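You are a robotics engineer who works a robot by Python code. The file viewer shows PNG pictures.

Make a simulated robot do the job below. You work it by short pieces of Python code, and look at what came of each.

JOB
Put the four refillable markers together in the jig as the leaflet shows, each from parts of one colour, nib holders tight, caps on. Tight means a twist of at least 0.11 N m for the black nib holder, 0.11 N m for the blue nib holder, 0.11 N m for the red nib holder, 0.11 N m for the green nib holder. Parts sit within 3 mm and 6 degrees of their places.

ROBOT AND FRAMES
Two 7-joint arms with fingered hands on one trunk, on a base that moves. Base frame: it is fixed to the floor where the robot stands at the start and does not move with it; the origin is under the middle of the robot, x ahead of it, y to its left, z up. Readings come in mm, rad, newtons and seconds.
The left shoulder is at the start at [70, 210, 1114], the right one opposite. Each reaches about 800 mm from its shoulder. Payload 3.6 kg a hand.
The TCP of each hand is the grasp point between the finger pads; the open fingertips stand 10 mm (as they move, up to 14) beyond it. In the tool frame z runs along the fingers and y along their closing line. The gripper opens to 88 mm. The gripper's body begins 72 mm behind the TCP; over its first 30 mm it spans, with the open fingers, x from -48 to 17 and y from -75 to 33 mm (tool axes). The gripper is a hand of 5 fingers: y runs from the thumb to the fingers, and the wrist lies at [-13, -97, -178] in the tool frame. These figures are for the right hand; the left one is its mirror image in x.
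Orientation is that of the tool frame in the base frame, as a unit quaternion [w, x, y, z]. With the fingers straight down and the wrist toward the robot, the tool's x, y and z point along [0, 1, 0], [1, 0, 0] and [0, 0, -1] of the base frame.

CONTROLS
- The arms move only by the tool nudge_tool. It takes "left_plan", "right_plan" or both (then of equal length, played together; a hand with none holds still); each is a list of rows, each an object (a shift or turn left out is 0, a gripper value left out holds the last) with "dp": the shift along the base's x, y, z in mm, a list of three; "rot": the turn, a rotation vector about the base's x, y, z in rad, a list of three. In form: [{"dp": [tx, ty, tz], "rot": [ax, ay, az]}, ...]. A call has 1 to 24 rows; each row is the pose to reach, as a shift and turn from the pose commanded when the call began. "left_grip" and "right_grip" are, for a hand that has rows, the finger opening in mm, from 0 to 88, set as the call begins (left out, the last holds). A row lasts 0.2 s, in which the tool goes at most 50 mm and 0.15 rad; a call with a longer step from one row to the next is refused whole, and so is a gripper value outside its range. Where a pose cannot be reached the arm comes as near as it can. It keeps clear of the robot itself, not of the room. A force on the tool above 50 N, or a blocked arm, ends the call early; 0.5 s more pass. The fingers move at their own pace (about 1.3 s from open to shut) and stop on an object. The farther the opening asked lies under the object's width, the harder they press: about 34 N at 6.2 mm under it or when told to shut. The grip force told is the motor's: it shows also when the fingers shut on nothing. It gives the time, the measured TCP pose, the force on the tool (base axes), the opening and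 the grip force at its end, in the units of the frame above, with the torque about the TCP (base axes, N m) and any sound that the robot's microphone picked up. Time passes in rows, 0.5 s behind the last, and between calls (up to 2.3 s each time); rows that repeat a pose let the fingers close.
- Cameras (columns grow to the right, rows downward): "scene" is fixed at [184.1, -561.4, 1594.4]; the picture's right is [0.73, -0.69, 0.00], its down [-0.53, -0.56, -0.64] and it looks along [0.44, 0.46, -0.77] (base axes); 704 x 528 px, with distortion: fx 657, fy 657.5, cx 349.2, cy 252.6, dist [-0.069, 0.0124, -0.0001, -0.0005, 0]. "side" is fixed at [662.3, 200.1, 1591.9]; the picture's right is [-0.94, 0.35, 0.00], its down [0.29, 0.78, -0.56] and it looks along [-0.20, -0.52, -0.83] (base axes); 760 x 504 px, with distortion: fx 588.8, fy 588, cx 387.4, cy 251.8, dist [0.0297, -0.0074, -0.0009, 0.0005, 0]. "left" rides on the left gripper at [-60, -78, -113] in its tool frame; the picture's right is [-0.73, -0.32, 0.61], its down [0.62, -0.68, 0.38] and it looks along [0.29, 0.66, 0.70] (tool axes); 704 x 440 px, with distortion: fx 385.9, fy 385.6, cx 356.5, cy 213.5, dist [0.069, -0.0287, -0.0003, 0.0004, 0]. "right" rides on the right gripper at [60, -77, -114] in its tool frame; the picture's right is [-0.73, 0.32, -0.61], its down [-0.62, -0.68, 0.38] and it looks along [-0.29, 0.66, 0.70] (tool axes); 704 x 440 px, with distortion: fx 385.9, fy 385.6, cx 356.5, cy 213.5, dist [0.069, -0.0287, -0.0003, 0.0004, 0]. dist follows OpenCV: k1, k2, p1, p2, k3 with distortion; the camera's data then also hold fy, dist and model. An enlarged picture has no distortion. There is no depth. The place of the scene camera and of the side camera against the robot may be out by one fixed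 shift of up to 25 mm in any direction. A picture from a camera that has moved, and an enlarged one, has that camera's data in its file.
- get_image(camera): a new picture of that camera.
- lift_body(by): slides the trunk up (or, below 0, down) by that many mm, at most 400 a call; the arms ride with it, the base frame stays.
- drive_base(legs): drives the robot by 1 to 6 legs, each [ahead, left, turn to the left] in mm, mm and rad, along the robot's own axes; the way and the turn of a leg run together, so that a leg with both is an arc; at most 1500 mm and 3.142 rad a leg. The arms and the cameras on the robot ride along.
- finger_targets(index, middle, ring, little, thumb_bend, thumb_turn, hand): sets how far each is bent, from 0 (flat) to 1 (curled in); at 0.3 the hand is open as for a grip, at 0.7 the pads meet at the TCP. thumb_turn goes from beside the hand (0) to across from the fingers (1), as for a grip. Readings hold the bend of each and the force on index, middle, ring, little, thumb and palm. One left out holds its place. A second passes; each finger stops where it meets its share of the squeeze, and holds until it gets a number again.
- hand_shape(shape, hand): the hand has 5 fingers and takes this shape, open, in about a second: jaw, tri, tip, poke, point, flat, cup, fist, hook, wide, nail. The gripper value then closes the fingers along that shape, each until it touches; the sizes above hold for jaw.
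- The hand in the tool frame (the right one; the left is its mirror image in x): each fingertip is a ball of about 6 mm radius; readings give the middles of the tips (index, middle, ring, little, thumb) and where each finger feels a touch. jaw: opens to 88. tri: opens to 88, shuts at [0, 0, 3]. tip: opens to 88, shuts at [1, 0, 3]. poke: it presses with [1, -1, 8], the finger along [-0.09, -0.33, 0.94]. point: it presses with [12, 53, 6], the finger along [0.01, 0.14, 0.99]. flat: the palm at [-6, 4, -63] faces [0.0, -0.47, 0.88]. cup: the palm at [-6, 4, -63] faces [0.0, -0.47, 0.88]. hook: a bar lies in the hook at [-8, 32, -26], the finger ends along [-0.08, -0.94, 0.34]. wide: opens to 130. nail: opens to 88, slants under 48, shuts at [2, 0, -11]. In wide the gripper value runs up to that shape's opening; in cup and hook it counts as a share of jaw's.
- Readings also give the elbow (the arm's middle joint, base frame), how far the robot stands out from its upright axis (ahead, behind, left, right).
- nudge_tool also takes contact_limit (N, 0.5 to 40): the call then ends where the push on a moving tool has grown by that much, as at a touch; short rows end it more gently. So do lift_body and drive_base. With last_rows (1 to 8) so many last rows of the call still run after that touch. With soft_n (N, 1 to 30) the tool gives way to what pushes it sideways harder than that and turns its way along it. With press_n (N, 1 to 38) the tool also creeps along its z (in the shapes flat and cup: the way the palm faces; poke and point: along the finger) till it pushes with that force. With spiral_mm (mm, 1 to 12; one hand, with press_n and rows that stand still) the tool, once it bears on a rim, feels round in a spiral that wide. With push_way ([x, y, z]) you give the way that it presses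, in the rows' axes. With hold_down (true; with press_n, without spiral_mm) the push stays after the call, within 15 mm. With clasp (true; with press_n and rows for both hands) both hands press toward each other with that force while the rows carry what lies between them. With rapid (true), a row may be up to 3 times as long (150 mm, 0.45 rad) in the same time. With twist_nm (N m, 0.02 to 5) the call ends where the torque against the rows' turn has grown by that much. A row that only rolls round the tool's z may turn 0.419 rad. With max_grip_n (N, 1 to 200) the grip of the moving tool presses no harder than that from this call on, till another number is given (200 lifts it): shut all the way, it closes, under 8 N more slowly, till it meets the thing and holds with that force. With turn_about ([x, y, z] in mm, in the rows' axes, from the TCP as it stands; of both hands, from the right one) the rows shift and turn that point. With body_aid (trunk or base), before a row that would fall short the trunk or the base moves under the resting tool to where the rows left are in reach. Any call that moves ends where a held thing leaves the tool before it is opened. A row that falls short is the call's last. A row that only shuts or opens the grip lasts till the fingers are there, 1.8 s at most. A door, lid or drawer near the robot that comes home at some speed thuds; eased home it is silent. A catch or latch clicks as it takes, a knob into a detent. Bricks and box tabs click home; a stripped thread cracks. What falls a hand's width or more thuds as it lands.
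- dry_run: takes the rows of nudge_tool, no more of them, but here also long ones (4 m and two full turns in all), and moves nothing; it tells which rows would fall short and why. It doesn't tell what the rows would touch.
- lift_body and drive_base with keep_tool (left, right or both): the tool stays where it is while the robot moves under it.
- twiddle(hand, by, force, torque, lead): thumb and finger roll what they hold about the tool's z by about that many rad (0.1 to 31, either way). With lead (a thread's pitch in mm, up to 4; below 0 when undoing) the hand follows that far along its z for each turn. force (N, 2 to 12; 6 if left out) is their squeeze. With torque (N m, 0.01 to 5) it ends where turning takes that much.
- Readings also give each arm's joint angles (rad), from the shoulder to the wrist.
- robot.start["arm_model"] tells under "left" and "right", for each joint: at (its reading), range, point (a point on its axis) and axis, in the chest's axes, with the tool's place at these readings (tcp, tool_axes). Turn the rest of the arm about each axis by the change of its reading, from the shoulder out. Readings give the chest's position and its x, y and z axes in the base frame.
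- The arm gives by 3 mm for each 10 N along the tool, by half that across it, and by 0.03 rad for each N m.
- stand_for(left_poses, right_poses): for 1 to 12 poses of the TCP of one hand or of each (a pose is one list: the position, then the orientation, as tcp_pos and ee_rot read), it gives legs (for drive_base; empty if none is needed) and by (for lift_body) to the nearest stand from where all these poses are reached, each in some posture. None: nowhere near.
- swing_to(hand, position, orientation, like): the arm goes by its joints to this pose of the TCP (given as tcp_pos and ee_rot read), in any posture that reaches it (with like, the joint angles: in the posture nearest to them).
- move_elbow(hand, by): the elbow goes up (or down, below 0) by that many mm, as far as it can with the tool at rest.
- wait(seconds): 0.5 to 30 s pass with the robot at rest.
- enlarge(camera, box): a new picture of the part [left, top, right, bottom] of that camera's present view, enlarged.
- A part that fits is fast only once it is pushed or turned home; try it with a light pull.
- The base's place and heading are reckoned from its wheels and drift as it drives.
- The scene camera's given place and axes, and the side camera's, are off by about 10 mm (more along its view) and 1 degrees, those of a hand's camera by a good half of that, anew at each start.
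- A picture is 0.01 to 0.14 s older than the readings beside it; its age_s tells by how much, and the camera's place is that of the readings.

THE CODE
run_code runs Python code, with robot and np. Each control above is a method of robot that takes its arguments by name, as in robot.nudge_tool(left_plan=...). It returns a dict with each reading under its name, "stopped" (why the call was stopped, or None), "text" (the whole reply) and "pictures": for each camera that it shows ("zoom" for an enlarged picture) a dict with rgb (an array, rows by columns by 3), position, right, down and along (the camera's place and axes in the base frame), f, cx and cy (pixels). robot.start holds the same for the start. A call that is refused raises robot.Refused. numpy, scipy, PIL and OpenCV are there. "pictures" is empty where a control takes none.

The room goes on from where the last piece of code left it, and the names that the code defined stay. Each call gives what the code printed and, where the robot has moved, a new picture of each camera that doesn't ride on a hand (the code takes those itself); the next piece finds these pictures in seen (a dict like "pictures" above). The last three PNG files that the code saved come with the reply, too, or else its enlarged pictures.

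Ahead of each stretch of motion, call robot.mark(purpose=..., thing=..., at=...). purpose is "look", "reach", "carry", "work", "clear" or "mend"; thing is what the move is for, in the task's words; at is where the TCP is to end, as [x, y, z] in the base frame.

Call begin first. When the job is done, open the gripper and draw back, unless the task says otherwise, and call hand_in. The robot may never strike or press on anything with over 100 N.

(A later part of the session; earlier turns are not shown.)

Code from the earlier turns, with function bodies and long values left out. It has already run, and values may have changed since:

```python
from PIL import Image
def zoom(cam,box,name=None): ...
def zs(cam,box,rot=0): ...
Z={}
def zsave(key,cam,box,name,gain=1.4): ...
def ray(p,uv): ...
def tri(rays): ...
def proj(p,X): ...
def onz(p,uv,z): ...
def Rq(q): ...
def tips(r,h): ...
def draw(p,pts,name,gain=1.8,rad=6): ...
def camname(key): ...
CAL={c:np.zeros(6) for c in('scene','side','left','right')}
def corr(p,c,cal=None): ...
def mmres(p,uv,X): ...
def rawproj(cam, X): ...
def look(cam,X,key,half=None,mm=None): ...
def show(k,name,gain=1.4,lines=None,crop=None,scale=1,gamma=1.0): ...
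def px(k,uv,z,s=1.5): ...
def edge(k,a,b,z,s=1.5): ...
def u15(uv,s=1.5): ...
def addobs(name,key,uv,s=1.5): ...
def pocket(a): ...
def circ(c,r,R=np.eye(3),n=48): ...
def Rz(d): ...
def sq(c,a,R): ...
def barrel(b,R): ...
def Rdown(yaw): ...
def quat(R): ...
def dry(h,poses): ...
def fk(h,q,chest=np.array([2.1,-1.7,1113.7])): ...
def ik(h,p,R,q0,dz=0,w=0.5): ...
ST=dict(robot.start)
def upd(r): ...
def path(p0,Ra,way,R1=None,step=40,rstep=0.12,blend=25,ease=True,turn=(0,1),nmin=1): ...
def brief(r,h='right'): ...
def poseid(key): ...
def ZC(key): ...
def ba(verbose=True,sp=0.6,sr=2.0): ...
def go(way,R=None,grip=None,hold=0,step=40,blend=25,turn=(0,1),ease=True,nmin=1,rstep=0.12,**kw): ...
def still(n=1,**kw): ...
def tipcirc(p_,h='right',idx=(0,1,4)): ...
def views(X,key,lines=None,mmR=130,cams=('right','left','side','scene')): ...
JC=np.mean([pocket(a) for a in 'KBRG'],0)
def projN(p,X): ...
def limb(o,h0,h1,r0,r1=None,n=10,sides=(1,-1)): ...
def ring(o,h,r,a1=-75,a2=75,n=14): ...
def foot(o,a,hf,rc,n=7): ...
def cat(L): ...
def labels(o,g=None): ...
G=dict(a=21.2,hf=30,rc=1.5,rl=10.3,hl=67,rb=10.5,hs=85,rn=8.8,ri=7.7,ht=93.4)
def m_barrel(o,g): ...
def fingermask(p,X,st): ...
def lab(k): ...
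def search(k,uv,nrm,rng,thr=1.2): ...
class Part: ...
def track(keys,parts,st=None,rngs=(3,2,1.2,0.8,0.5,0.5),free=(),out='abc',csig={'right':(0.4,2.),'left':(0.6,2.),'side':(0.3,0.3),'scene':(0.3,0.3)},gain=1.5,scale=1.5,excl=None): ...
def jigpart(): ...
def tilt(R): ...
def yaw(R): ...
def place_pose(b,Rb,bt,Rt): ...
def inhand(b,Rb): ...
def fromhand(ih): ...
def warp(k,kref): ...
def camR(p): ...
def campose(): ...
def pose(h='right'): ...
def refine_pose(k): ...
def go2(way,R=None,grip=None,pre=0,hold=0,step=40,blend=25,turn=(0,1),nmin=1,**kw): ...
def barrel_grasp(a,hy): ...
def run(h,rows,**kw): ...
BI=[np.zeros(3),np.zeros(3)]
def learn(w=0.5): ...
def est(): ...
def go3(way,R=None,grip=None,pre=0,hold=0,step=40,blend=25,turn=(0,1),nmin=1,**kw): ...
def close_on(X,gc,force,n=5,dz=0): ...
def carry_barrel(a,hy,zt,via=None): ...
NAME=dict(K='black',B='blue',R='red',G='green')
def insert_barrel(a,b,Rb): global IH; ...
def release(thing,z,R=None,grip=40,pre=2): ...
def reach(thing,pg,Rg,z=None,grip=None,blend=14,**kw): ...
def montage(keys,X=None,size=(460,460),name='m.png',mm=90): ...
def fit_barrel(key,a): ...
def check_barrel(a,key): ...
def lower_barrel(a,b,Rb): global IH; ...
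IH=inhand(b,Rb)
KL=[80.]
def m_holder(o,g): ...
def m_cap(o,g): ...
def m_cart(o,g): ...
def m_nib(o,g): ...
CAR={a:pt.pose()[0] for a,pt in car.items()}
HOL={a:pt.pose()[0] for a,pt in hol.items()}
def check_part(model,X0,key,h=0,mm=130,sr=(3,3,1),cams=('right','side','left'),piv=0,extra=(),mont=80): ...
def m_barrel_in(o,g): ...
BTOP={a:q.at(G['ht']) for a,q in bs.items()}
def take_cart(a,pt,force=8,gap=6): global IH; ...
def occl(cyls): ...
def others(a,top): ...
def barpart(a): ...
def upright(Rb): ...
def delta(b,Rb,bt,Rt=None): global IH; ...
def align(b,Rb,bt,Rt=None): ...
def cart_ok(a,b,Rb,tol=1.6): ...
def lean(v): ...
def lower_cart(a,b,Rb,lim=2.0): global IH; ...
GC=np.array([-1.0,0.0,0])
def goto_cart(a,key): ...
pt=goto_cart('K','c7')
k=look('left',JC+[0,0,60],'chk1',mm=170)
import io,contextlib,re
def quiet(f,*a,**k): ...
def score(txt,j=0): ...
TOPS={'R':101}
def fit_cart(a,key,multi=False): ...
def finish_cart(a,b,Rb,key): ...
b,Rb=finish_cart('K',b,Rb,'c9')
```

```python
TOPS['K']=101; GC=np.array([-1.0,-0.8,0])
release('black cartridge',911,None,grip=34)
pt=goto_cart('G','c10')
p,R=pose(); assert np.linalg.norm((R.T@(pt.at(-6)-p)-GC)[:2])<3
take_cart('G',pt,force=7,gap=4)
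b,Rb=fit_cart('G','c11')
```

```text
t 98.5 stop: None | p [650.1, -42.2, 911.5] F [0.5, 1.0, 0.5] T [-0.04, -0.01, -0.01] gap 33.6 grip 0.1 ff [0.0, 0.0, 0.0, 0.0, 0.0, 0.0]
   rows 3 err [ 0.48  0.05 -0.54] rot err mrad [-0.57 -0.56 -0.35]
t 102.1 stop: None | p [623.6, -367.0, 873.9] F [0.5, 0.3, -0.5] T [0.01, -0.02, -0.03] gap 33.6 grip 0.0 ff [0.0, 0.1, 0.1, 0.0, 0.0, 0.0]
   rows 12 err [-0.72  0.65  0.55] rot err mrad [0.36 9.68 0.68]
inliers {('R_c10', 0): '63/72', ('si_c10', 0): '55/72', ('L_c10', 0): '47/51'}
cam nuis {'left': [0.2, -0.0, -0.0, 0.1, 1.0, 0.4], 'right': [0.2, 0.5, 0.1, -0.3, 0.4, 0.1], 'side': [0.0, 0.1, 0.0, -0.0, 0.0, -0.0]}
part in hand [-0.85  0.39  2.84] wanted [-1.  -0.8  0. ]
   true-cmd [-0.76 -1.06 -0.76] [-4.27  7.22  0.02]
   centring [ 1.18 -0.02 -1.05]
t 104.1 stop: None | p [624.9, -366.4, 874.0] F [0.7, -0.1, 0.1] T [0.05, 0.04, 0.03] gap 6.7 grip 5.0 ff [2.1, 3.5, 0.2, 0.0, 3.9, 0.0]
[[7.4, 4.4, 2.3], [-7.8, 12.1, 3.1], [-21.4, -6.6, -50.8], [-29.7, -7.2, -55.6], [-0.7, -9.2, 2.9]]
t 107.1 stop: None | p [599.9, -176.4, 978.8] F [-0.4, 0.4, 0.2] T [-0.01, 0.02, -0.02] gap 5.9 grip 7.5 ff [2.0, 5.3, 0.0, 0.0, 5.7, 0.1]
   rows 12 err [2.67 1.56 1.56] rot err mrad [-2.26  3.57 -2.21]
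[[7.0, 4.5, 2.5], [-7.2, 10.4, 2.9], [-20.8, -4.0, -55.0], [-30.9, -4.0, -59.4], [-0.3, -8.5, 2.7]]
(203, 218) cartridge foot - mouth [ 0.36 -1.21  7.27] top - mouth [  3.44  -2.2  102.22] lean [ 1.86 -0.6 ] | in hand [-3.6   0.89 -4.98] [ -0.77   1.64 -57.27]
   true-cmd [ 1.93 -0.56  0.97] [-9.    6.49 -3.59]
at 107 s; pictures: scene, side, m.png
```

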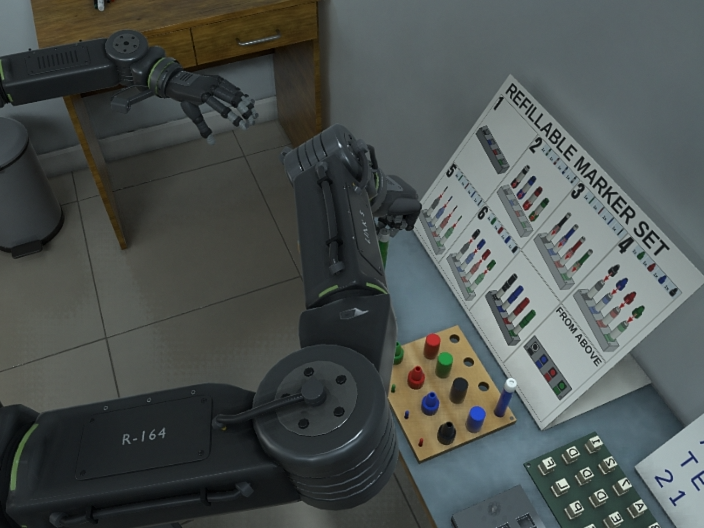

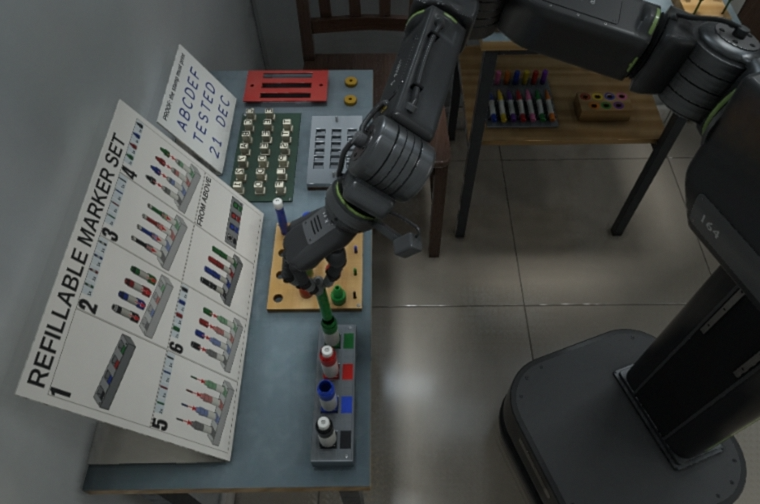

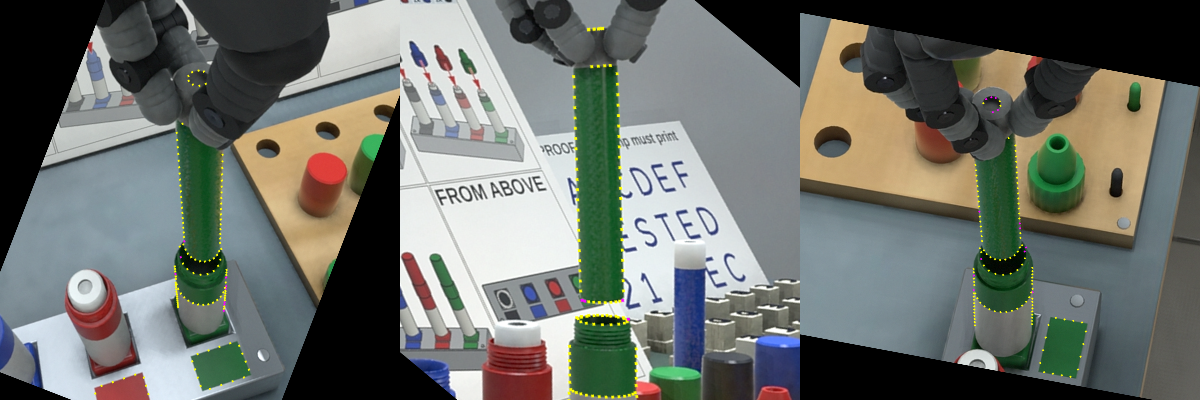

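```python
b,Rb=finish_cart('G',b,Rb,'c12')
```

```text
t 108.0 stop: None | p [595.4, -173.5, 971.3] F [-0.2, -0.1, -0.1] T [0.0, -0.02, 0.0] gap 5.9 grip 6.6 ff [1.9, 5.2, 0.1, 0.0, 5.7, 0.0]
(188, 211) cartridge foot - mouth [-0.94  0.3   1.26] top - mouth [-0.7  -0.48 96.25] lean [ 0.15 -0.47] | in hand [-3.94  1.51 -5.3 ] [ -0.96   2.05 -57.26]
   true-cmd [ 0.47 -0.62  0.28] [-4.32  1.92 -1.08]
t 112.5 stop: None | p [595.5, -173.0, 889.9] F [0.0, 1.4, 0.6] T [-0.01, 0.02, 0.01] gap 5.9 grip 6.8 ff [2.3, 6.5, 0.1, 0.1, 6.0, 0.0]
(51, 71) cartridge foot - mouth [ -6.74  -2.16 -80.73] top - mouth [-0.58 -0.3  14.05] lean [3.71 1.12] | in hand [-3.91  1.17 -4.78] [  0.76   5.46 -57.03]
   true-cmd [ 0.33 -0.87  0.85] [-5.56  3.1  -3.75]
at 113 s; pictures: scene, side, m.png
```

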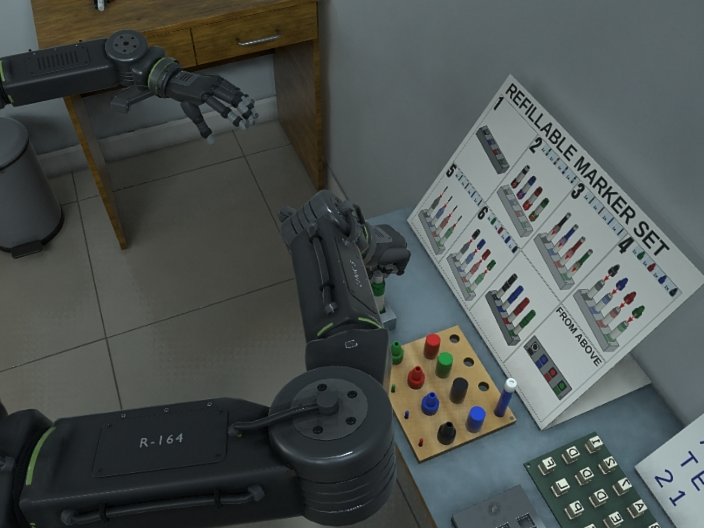

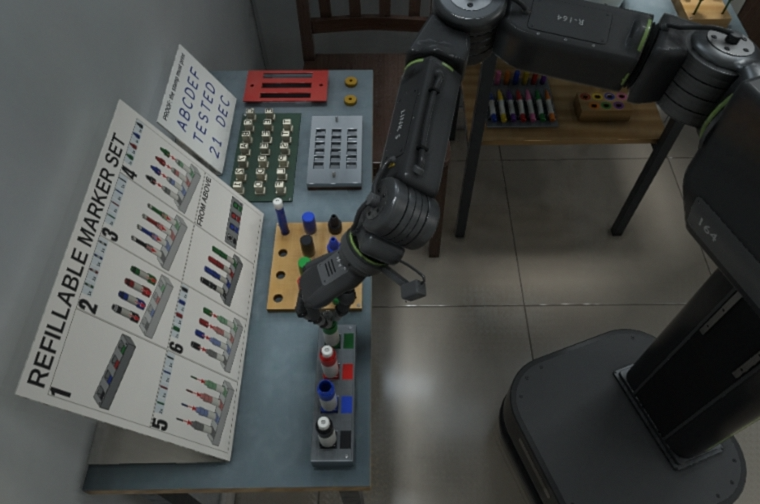

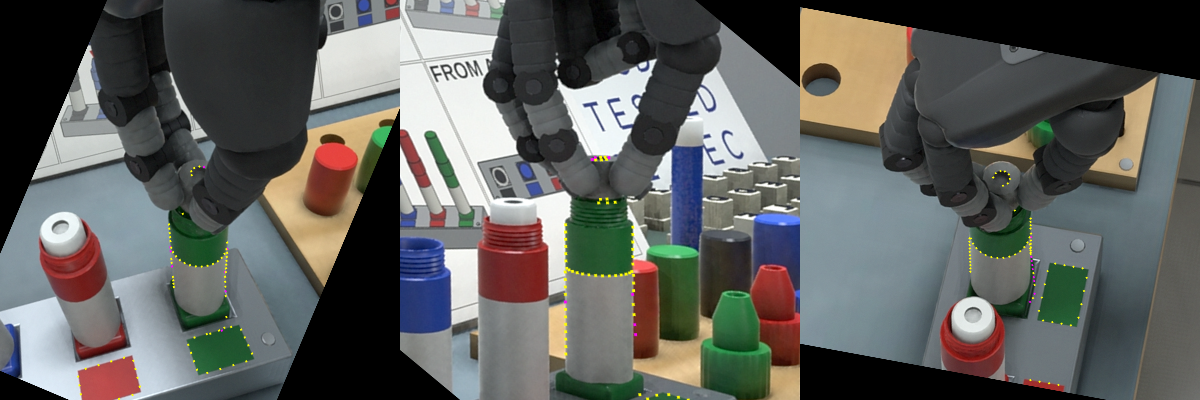

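```python
TOPS['G']=101
release('green cartridge',911,None,grip=34)
pt=goto_cart('B','c13')
p,R=pose(); assert np.linalg.norm((R.T@(pt.at(-6)-p)-GC)[:2])<3
take_cart('B',pt,force=7,gap=4)
b,Rb=fit_cart('B','c14')
```

```text
t 114.9 stop: None | p [597.3, -173.8, 912.5] F [-0.7, -0.5, -0.6] T [-0.02, 0.03, 0.04] gap 33.0 grip 0.0 ff [0.0, 0.1, 0.1, 0.1, 0.0, 0.1]
   rows 3 err [0.35 0.76 0.85] rot err mrad [ 2.52 -0.08  1.81]
t 117.4 stop: None | p [608.7, -406.5, 874.8] F [0.0, 0.0, 0.3] T [0.03, 0.02, 0.01] gap 33.0 grip 0.1 ff [0.0, 0.1, 0.1, 0.0, 0.0, 0.0]
   rows 10 err [-1.64  0.03 -0.39] rot err mrad [ 2.71 -5.85  0.86]
inliers {('R_c13', 0): '67/69', ('si_c13', 0): '68/72', ('L_c13', 0): '56/61'}
cam nuis {'left': [0.1, 0.0, -0.0, -0.1, 1.0, 0.6], 'right': [0.5, -0.7, 0.1, 1.2, 0.6, 0.2], 'side': [0.1, -0.0, 0.0, 0.0, 0.1, 0.0]}
part in hand [-0.83 -0.12  2.74] wanted [-1.  -0.8  0. ]
   true-cmd [-0.43 -1.22 -1.01] [-2.68 -3.52 -1.18]
   centring [ 0.71  0.08 -0.95]
t 119.4 stop: None | p [609.1, -407.0, 873.4] F [-0.2, -0.2, -0.3] T [0.0, -0.02, 0.0] gap 8.4 grip 4.7 ff [1.8, 3.2, 0.0, 0.0, 4.7, 0.0]
[[6.8, 7.1, 2.7], [-6.6, 10.0, 3.4], [-20.9, -6.1, -48.8], [-29.8, -6.2, -53.8], [1.2, -10.9, 2.4]]
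t 123.8 stop: None | p [632.8, -86.2, 980.9] F [-0.8, -0.5, -0.5] T [0.02, -0.05, 0.03] gap 7.1 grip 5.1 ff [2.1, 3.7, 0.1, 0.0, 4.8, 0.1]
   rows 16 err [0.92 0.81 2.24] rot err mrad [0.12 2.54 1.77]
[[6.8, 7.1, 2.7], [-8.4, 9.7, 3.0], [-20.8, -3.8, -54.2], [-31.5, -3.9, -59.2], [0.1, -11.2, 2.0]]
(218, 236) cartridge foot - mouth [-1.85  0.2   8.29] top - mouth [  2.06  -0.33 103.21] lean [ 2.36 -0.32] | in hand [-2.17  0.27 -3.79] [ -0.12   2.3  -57.25]
   true-cmd [ 1.06 -0.2   1.02] [-2.66  0.7   0.41]
at 124 s; pictures: scene, side, m.png
```

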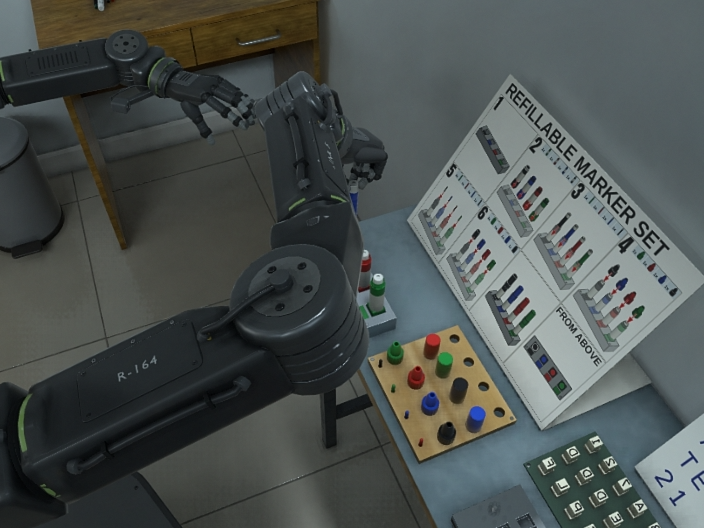

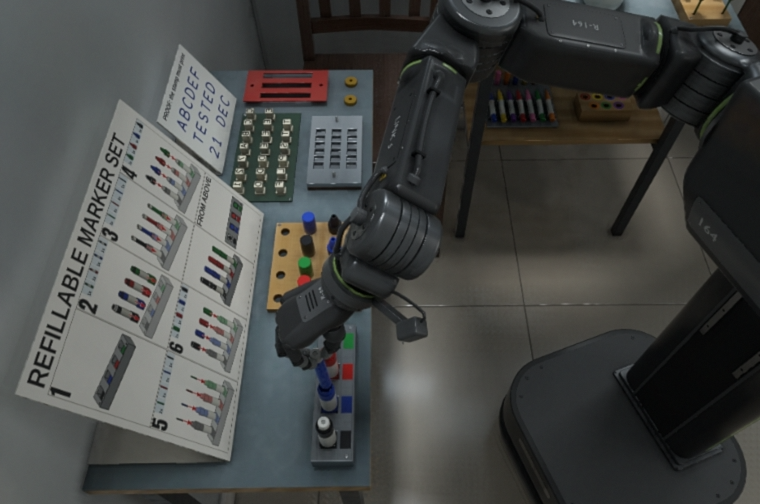

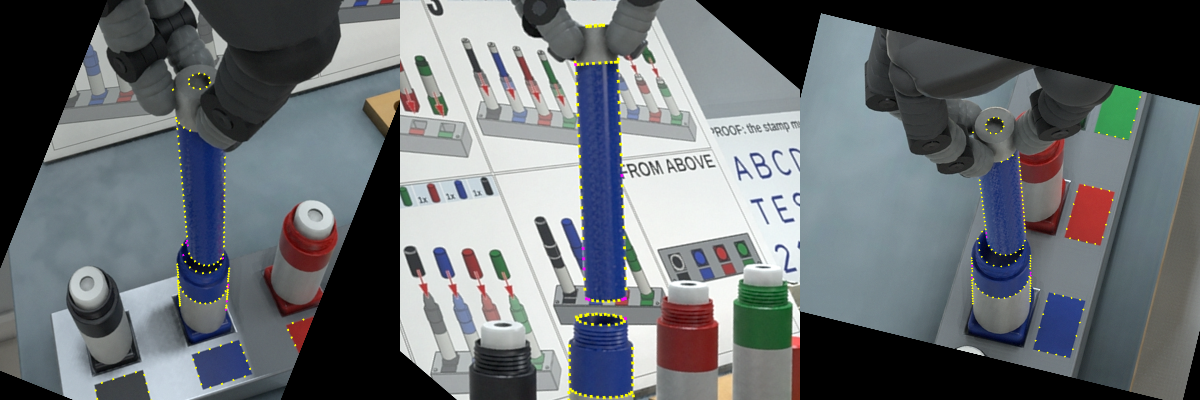

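```python
b,Rb=finish_cart('B',b,Rb,'c15')
p=zoom('scene',[575,258,655,345]); im=Image.fromarray(p['rgb']); im=im.resize((im.width*2,im.height*2),Image.LANCZOS).rotate(40,resample=Image.BICUBIC).crop((300,200,1100,850)); im.point(lambda v:min(255,int(v*1.5))).save('a.png')
```

```text
t 124.9 stop: None | p [629.9, -86.5, 973.6] F [0.4, 0.4, -0.1] T [0.0, -0.02, -0.03] gap 8.2 grip 4.9 ff [2.1, 3.1, 0.0, 0.1, 4.2, 0.0]
(217, 236) cartridge foot - mouth [-1.14 -2.11  1.76] top - mouth [-1.29 -0.61 96.74] lean [-0.1  0.9] | in hand [-1.72 -0.35 -4.67] [  0.58   2.04 -57.26]
   true-cmd [ 0.32 -1.29  0.28] [-6.03  2.97 -0.47]
at 125 s; pictures: scene, side, m.png, a.png
```

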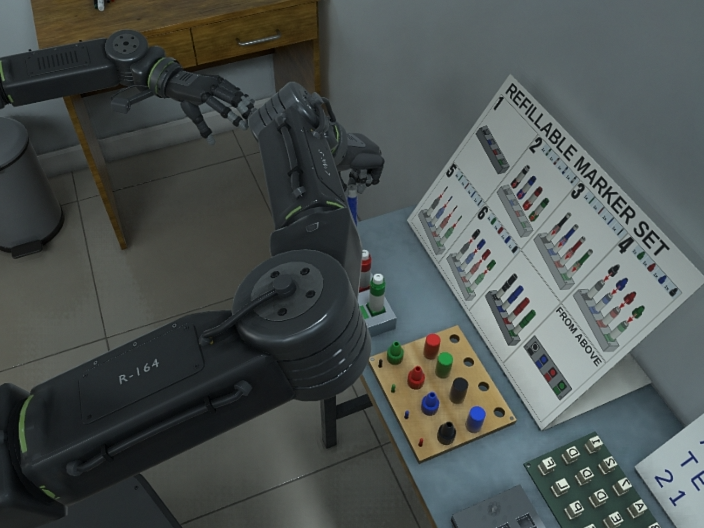

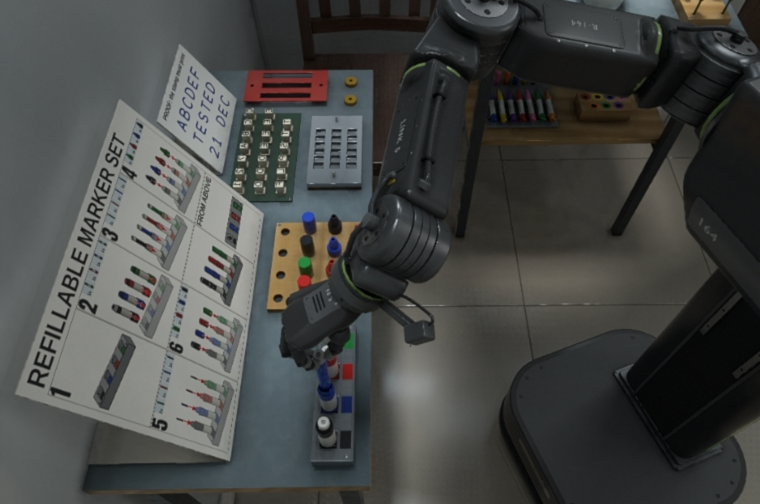

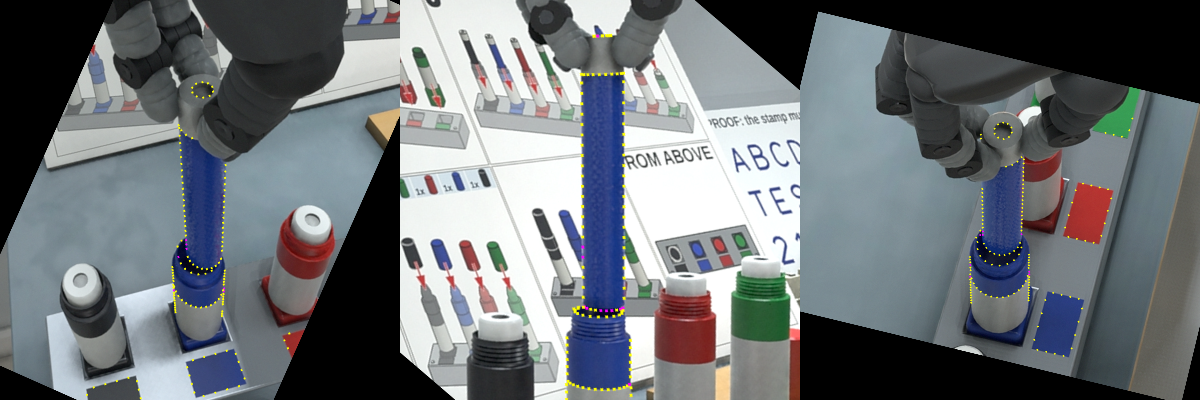

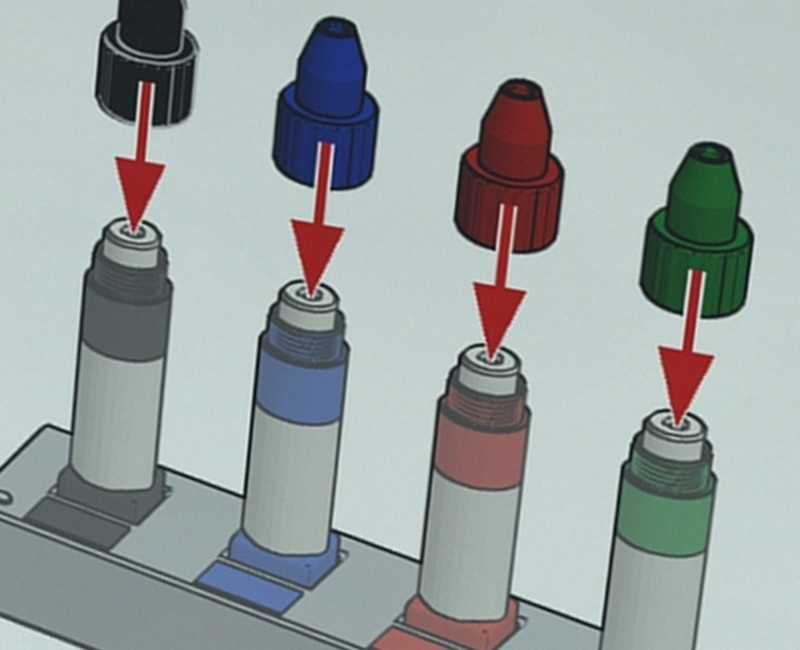

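```python
r=lower_cart('B',b,Rb); b,Rb=fit_cart('B','c16')
```

```text
t 129.4 stop: None | p [631.8, -84.8, 890.8] F [0.3, -0.7, 0.0] T [0.01, 0.03, -0.03] gap 8.3 grip 4.8 ff [2.5, 3.1, 0.1, 0.1, 4.2, 0.0]
(46, 54) cartridge foot - mouth [  0.08  -0.12 -80.23] top - mouth [ 0.25 -0.88 14.77] lean [ 0.11 -0.45] | in hand [-1.81 -0.21 -5.01] [ -0.89   2.35 -57.25]
   true-cmd [ 0.78 -1.84  0.77] [-8.2   2.43 -2.2 ]
at 129 s; pictures: scene, side, m.png
```

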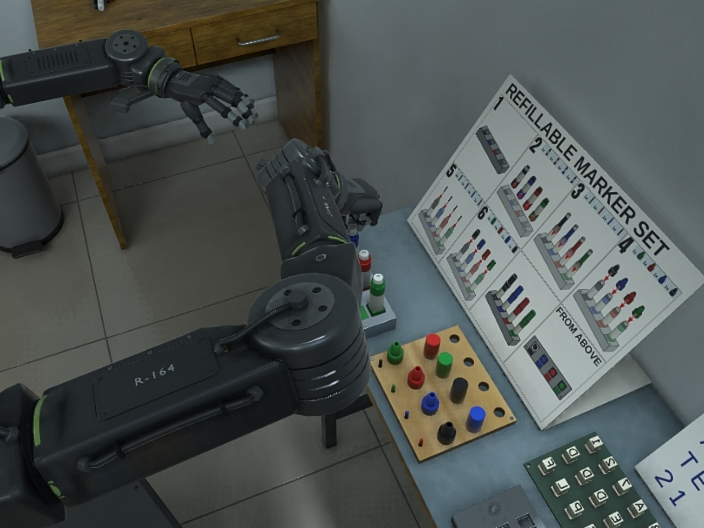

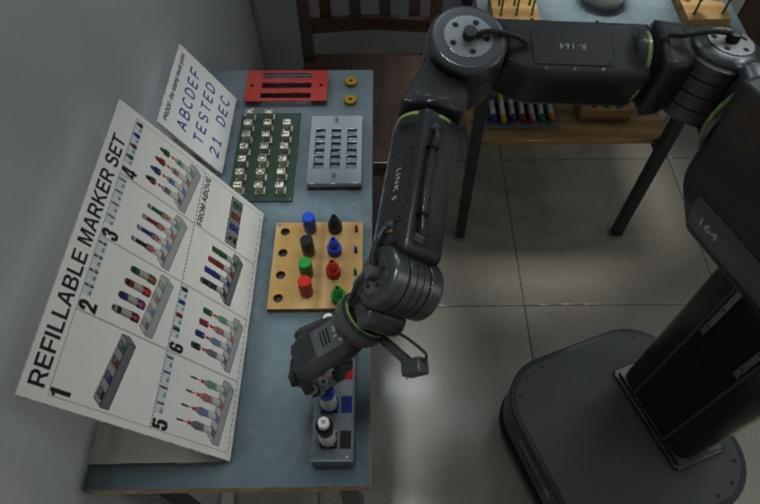

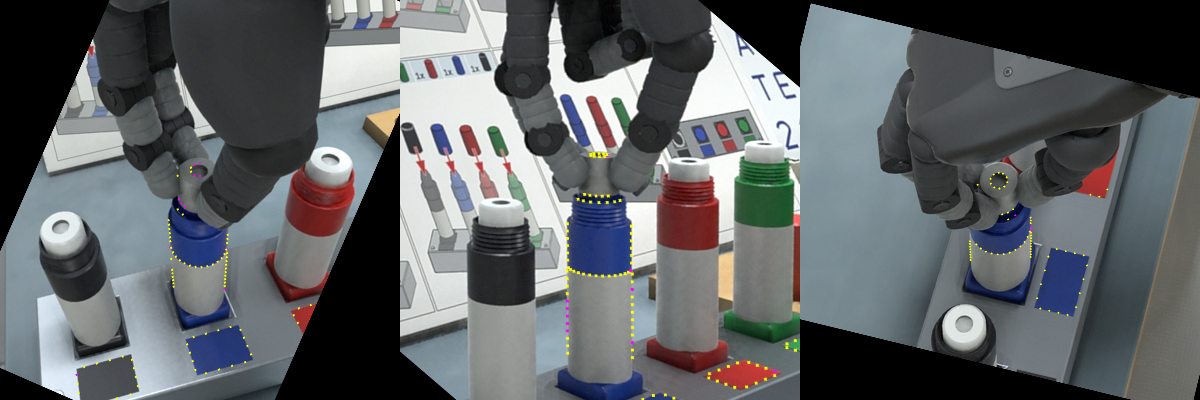

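```python
TOPS['B']=101
release('blue cartridge',916,None,grip=34)
robot.mark(purpose='reach',thing='black nib holder',at=[527.4,-381.8,808.])
r=upd(robot.hand_shape(shape='tip',hand='right')); print(r['right_fingertips'],r['right_bend'],r['right_finger_gap'])
p,R=pose(); print(p)
k=look('left',p+[0,0,15],'tip1',mm=200); L=[np.array([p+R@[-7,-40,z],p+R@[-7,40,z]]) for z in(0,-10,-20,-30)]+[np.array([p+R@[-7,y,0],p+R@[-7,y,-30]]) for y in(-40,-20,0,20,40)]; show(k,'a.png',1.8,L,scale=1.5,gamma=.7)
k=look('left',BTOP['K'],'thr'); show(k,'b.png',2.0,[circ(BTOP['K']-[0,0,h],9.1)[3:10] for h in(0,2,4,6,8)],scale=1.5,gamma=.7)
```

```text
t 131.6 stop: None | p [632.0, -85.6, 917.4] F [0.3, 0.5, 0.3] T [-0.04, -0.01, 0.02] gap 33.5 grip 0.1 ff [0.0, 0.1, 0.0, 0.0, 0.1, 0.0]
   rows 3 err [0.46 1.83 1.12] rot err mrad [ 0.75 -0.13  0.43]
[[0.6, 49.4, 2.0], [-6.6, -2.2, -36.7], [-21.3, -5.6, -46.3], [-30.4, -6.8, -52.0], [-0.2, -49.9, 1.7]] [0.3, 0.9, 0.95, 0.97, 0.33, 0.97] 88.1
[632.4  -84.51 917.16]
at 132 s; pictures: scene, side, a.png, b.png
```

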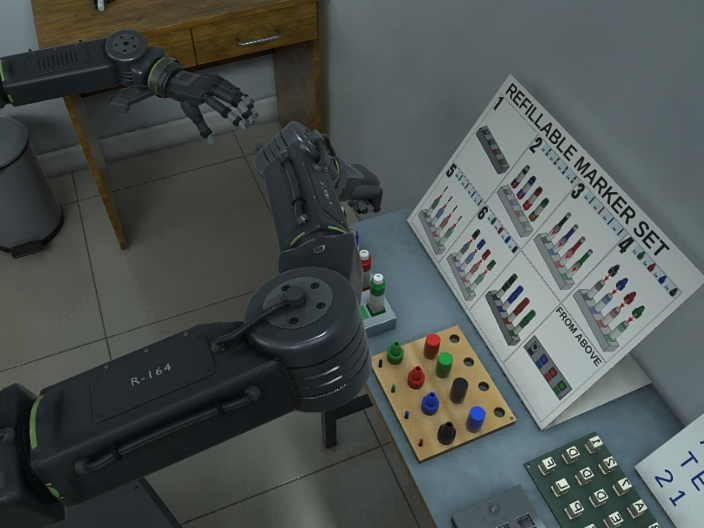

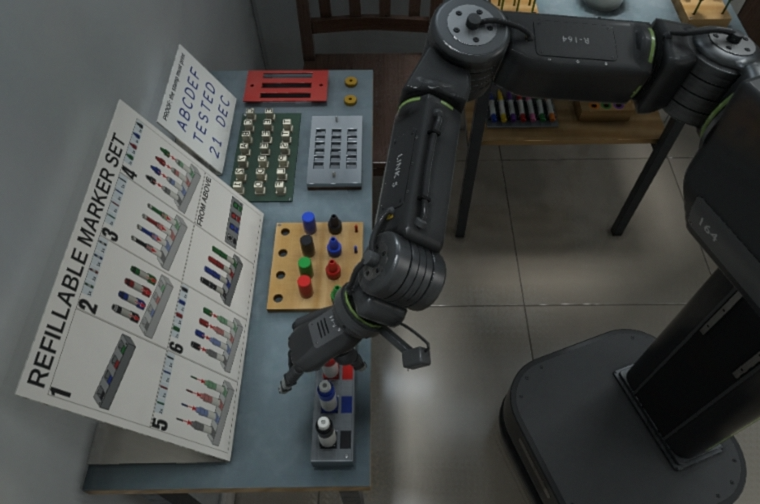

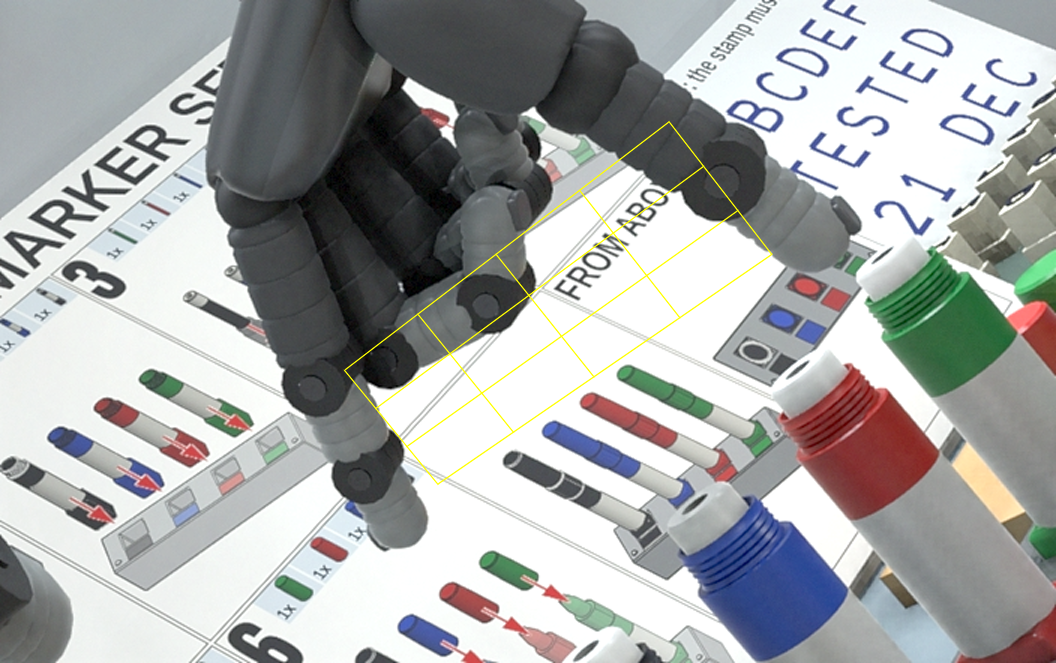

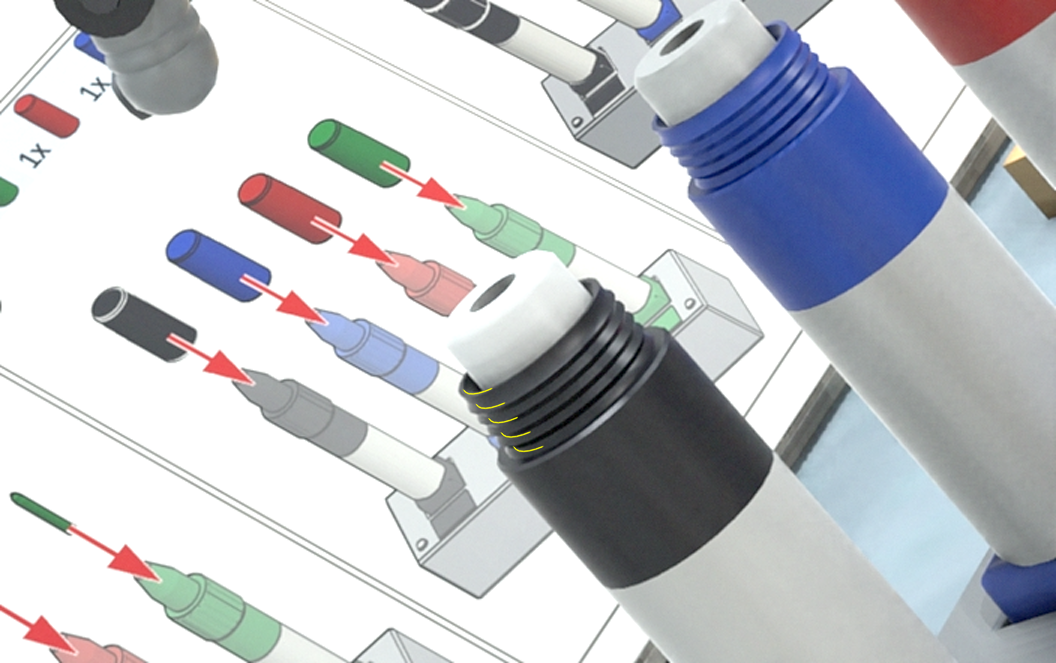

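```python
GC=np.array([-0.6,-0.9,0]); HG=24.8
def goto_holder(a,key,via):
    Rg=Rdown(15); pg=HOL[a]+[0,0,HG+2.8]-Rg@GC; BI[0][:]=[0,-1.2,-0.6]; BI[1][:]=[-0.003,0.002,0]
    robot.mark(purpose='reach',thing=NAME[a]+' nib holder',at=pg.tolist())
    go3(via+[[pg[0],pg[1],868],pg],Rg,grip=30,turn=(0,.7),blend=22,step=35)
    return check_part(m_holder,HOL[a],key,h=HG,sr=(1,1,1),mont=70)
pt=goto_holder('K','n1',[[585,-225,912]])
print(ST['right_fingertips'],ST['right_bend'])
for k,n in zip(('R_n1','si_n1','L_n1'),'abc'): show(k,n+'.png',1.6,tipcirc(corr(Z[k],camname(k),{camname(k):CAL[camname(k)]+track.nu[camname(k)]}),idx=(0,4)),scale=1.5,gamma=.7)
```

```text
t 136.3 stop: None | p [529.5, -380.2, 823.0] F [-0.5, -0.1, -0.3] T [-0.01, -0.01, 0.0] gap 30.5 grip 0.0 ff [0.0, 0.0, 0.0, 0.0, 0.1, 0.0]
   rows 12 err [1.85 0.42 3.37] rot err mrad [-1.11 -3.39 -2.54]
inliers {('R_n1', 0): '53/57', ('si_n1', 0): '66/73', ('L_n1', 0): '61/62'}
cam nuis {'left': [0.1, 0.1, 0.1, -0.9, 0.2, 0.9], 'right': [-0.9, 0.8, -0.3, -0.9, -1.1, 0.3], 'side': [-0.0, 0.1, -0.0, -0.1, -0.0, -0.0]}
part in hand [-0.91 -1.54  5.25] wanted [-0.6 -0.9  0. ]
   true-cmd [ 0.65 -0.79  2.04] [-4.27 -1.07 -2.75]
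[[0.7, 21.4, 3.4], [-7.0, -3.1, -40.6], [-21.3, -5.6, -46.3], [-30.4, -6.8, -52.0], [0.5, -22.8, 3.2]] [0.56, 0.93, 0.95, 0.97, 0.56, 1.0]
at 136 s; pictures: scene, side, a.png, b.png, c.png
```

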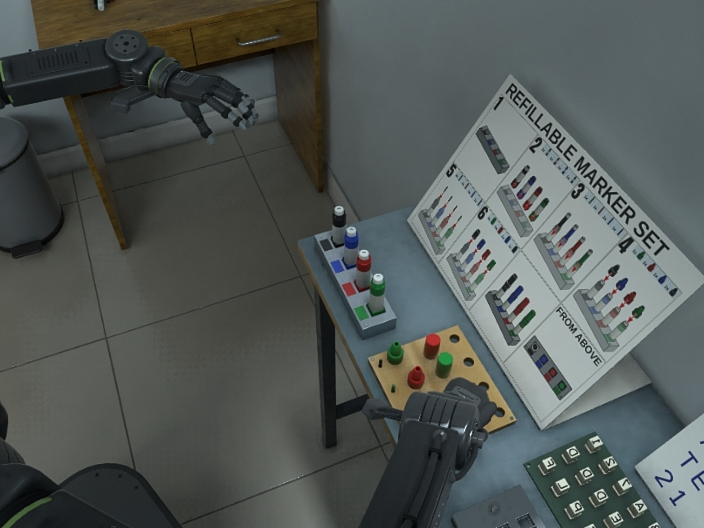

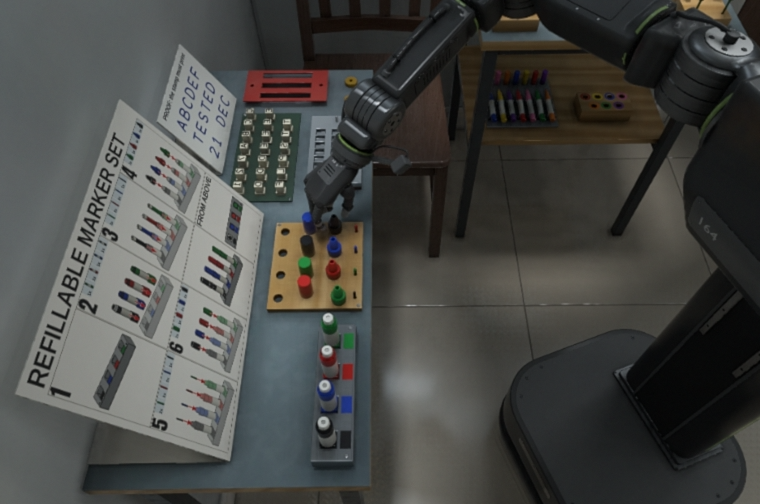

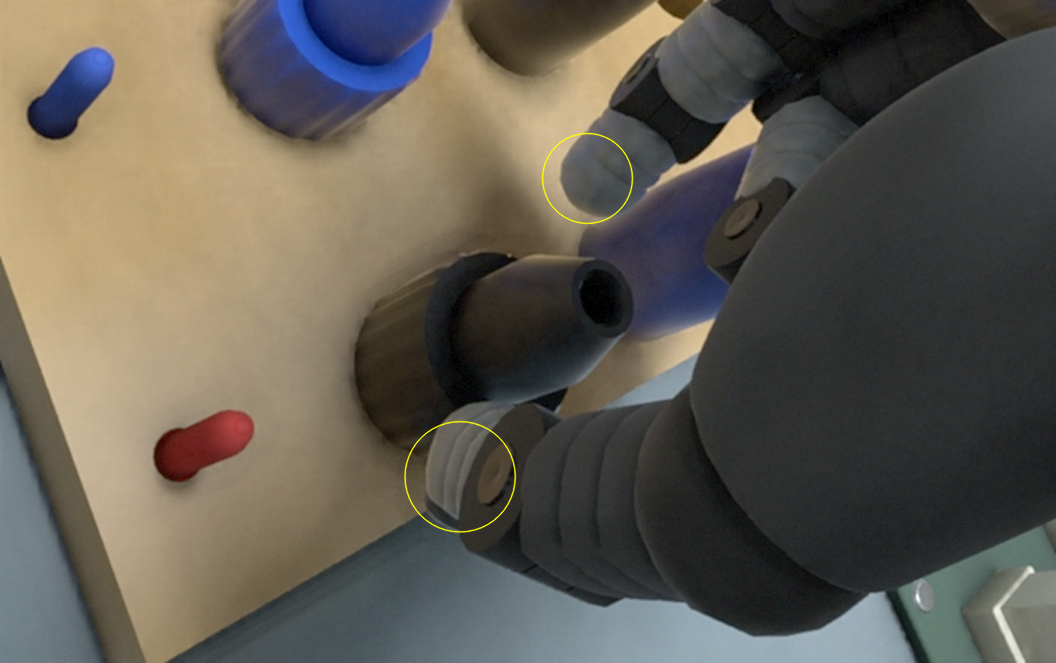

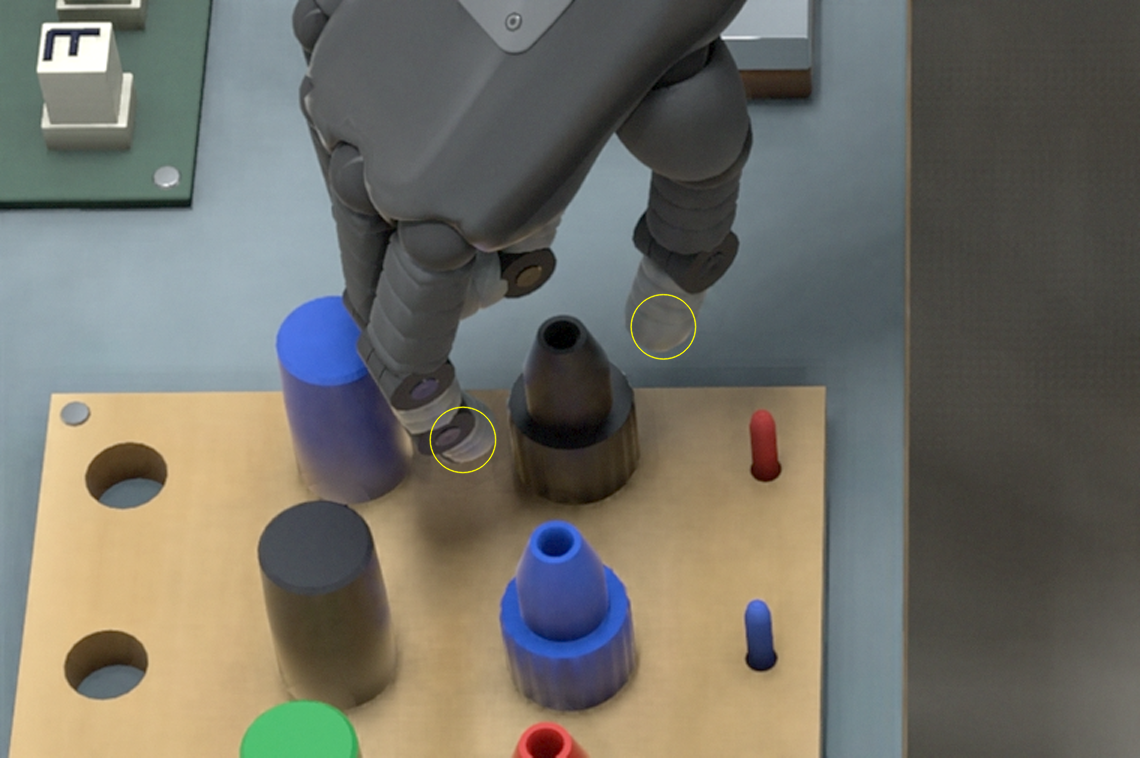

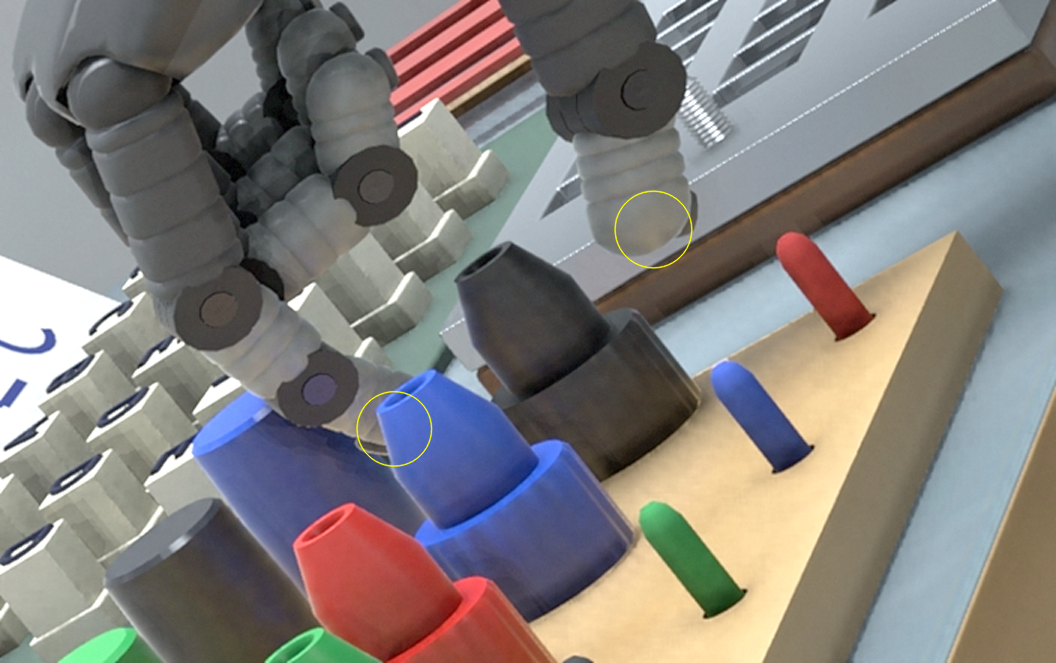

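```python
def ZN(k): c=camname(k); return corr(Z[k],c,{c:CAL[c]+track.nu[c]})
p,R=pose()
for n,o in (('index',[('R_n1',(603,175)),('si_n1',(466,432))]),('thumb',[('R_n1',(481,462)),('si_n1',(661,318)),('L_n1',(639,209))])):
    x,e=tri([ray(ZN(k),u15(uv)) for k,uv in o]); print(n,R.T@(x-p),e)
print(R.T@(np.array(ST['right_tcp_pos'])-p))
```

```text
index [ 0.48 21.35  2.52] [0.2976699854551738, 0.29766998545516693]
thumb [  0.89 -21.78   0.93] [0.23784484816590287, 0.2082129965127702, 0.18218531681362563]
[0.2  0.8  0.42]
at 136 s; pictures: none, as the robot has not moved
```

```python
GC=np.array([0.5,-0.3,0]); TZB=1.9; HG=25.0
def centre(X,tol=0.8):
    p,R=pose(); d=X-(p+R@np.r_[GC[:2],TZB]); print('   centring',d)
    if np.linalg.norm(d)>tol: run('right',[{'dp':(d*.7).tolist()},{'dp':d.tolist()}]); return np.zeros(3)
    return d
d=centre(pt.at(HG))
r=run('right',[{'dp':d.tolist()}]*5,right_grip=0,max_grip_n=9); print(r['right_fingertips'],r.get('right_touch'))
X=HOL['K']+[0,0,HG]; ks=[look(c,X,'n2',mm=130 if c=='right' else None) for c in('right','side','left')]
pt=Part(m_holder,HOL['K'],sp=(1,1,.3),sr=(30,30,.1),piv=10); track(ks,[pt],st=ST,rngs=(2,1.2,.8,.5),out=''); refine_pose(ks[0]); montage(ks,X,mm=70); p,R=pose(); b,Rb=pt.pose()
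print(b-HOL['K'],Rb[:2,2]*57.3,'in hand',R.T@(pt.at(HG)-p)); learn(); IH=inhand(b,Rb)
```

```text
centring [-0.83 -1.68 -3.15]
t 137.0 stop: None | p [528.2, -381.4, 821.0] F [0.2, 0.4, -0.3] T [-0.03, 0.01, 0.0] gap 30.5 grip 0.0 ff [0.1, 0.0, 0.0, 0.1, 0.0, 0.1]
t 139.2 stop: None | p [528.0, -381.4, 820.9] F [0.2, -0.2, 0.3] T [0.0, -0.01, 0.01] gap 12.1 grip 9.1 ff [7.8, 0.0, 0.1, 0.0, 7.7, 0.0]
[[-1.1, 10.9, 3.3], [-6.9, -2.2, -47.6], [-19.2, -6.1, -52.6], [-29.9, -6.1, -58.7], [0.4, -13.1, 2.0]] [[0.5, 7.9, 2.8], None, None, None, [0.2, -7.4, 1.7]]
inliers {('R_n2', 0): '40/46', ('si_n2', 0): '47/53', ('L_n2', 0): '45/58'}
cam nuis {'left': [0.1, 0.2, 0.1, -1.6, 0.1, 1.2], 'right': [-0.2, 0.5, -0.1, -1.7, -0.9, 0.3], 'side': [-0.2, 0.3, -0.0, -0.3, -0.2, -0.0]}
[-0.64 -0.69  0.38] [1.7 1.2] in hand [ 0.12 -0.16  0.9 ]
   true-cmd [ 0.4  -0.57  1.22] [-4.31 -1.04 -2.12]
at 139 s; pictures: scene, side, m.png
```

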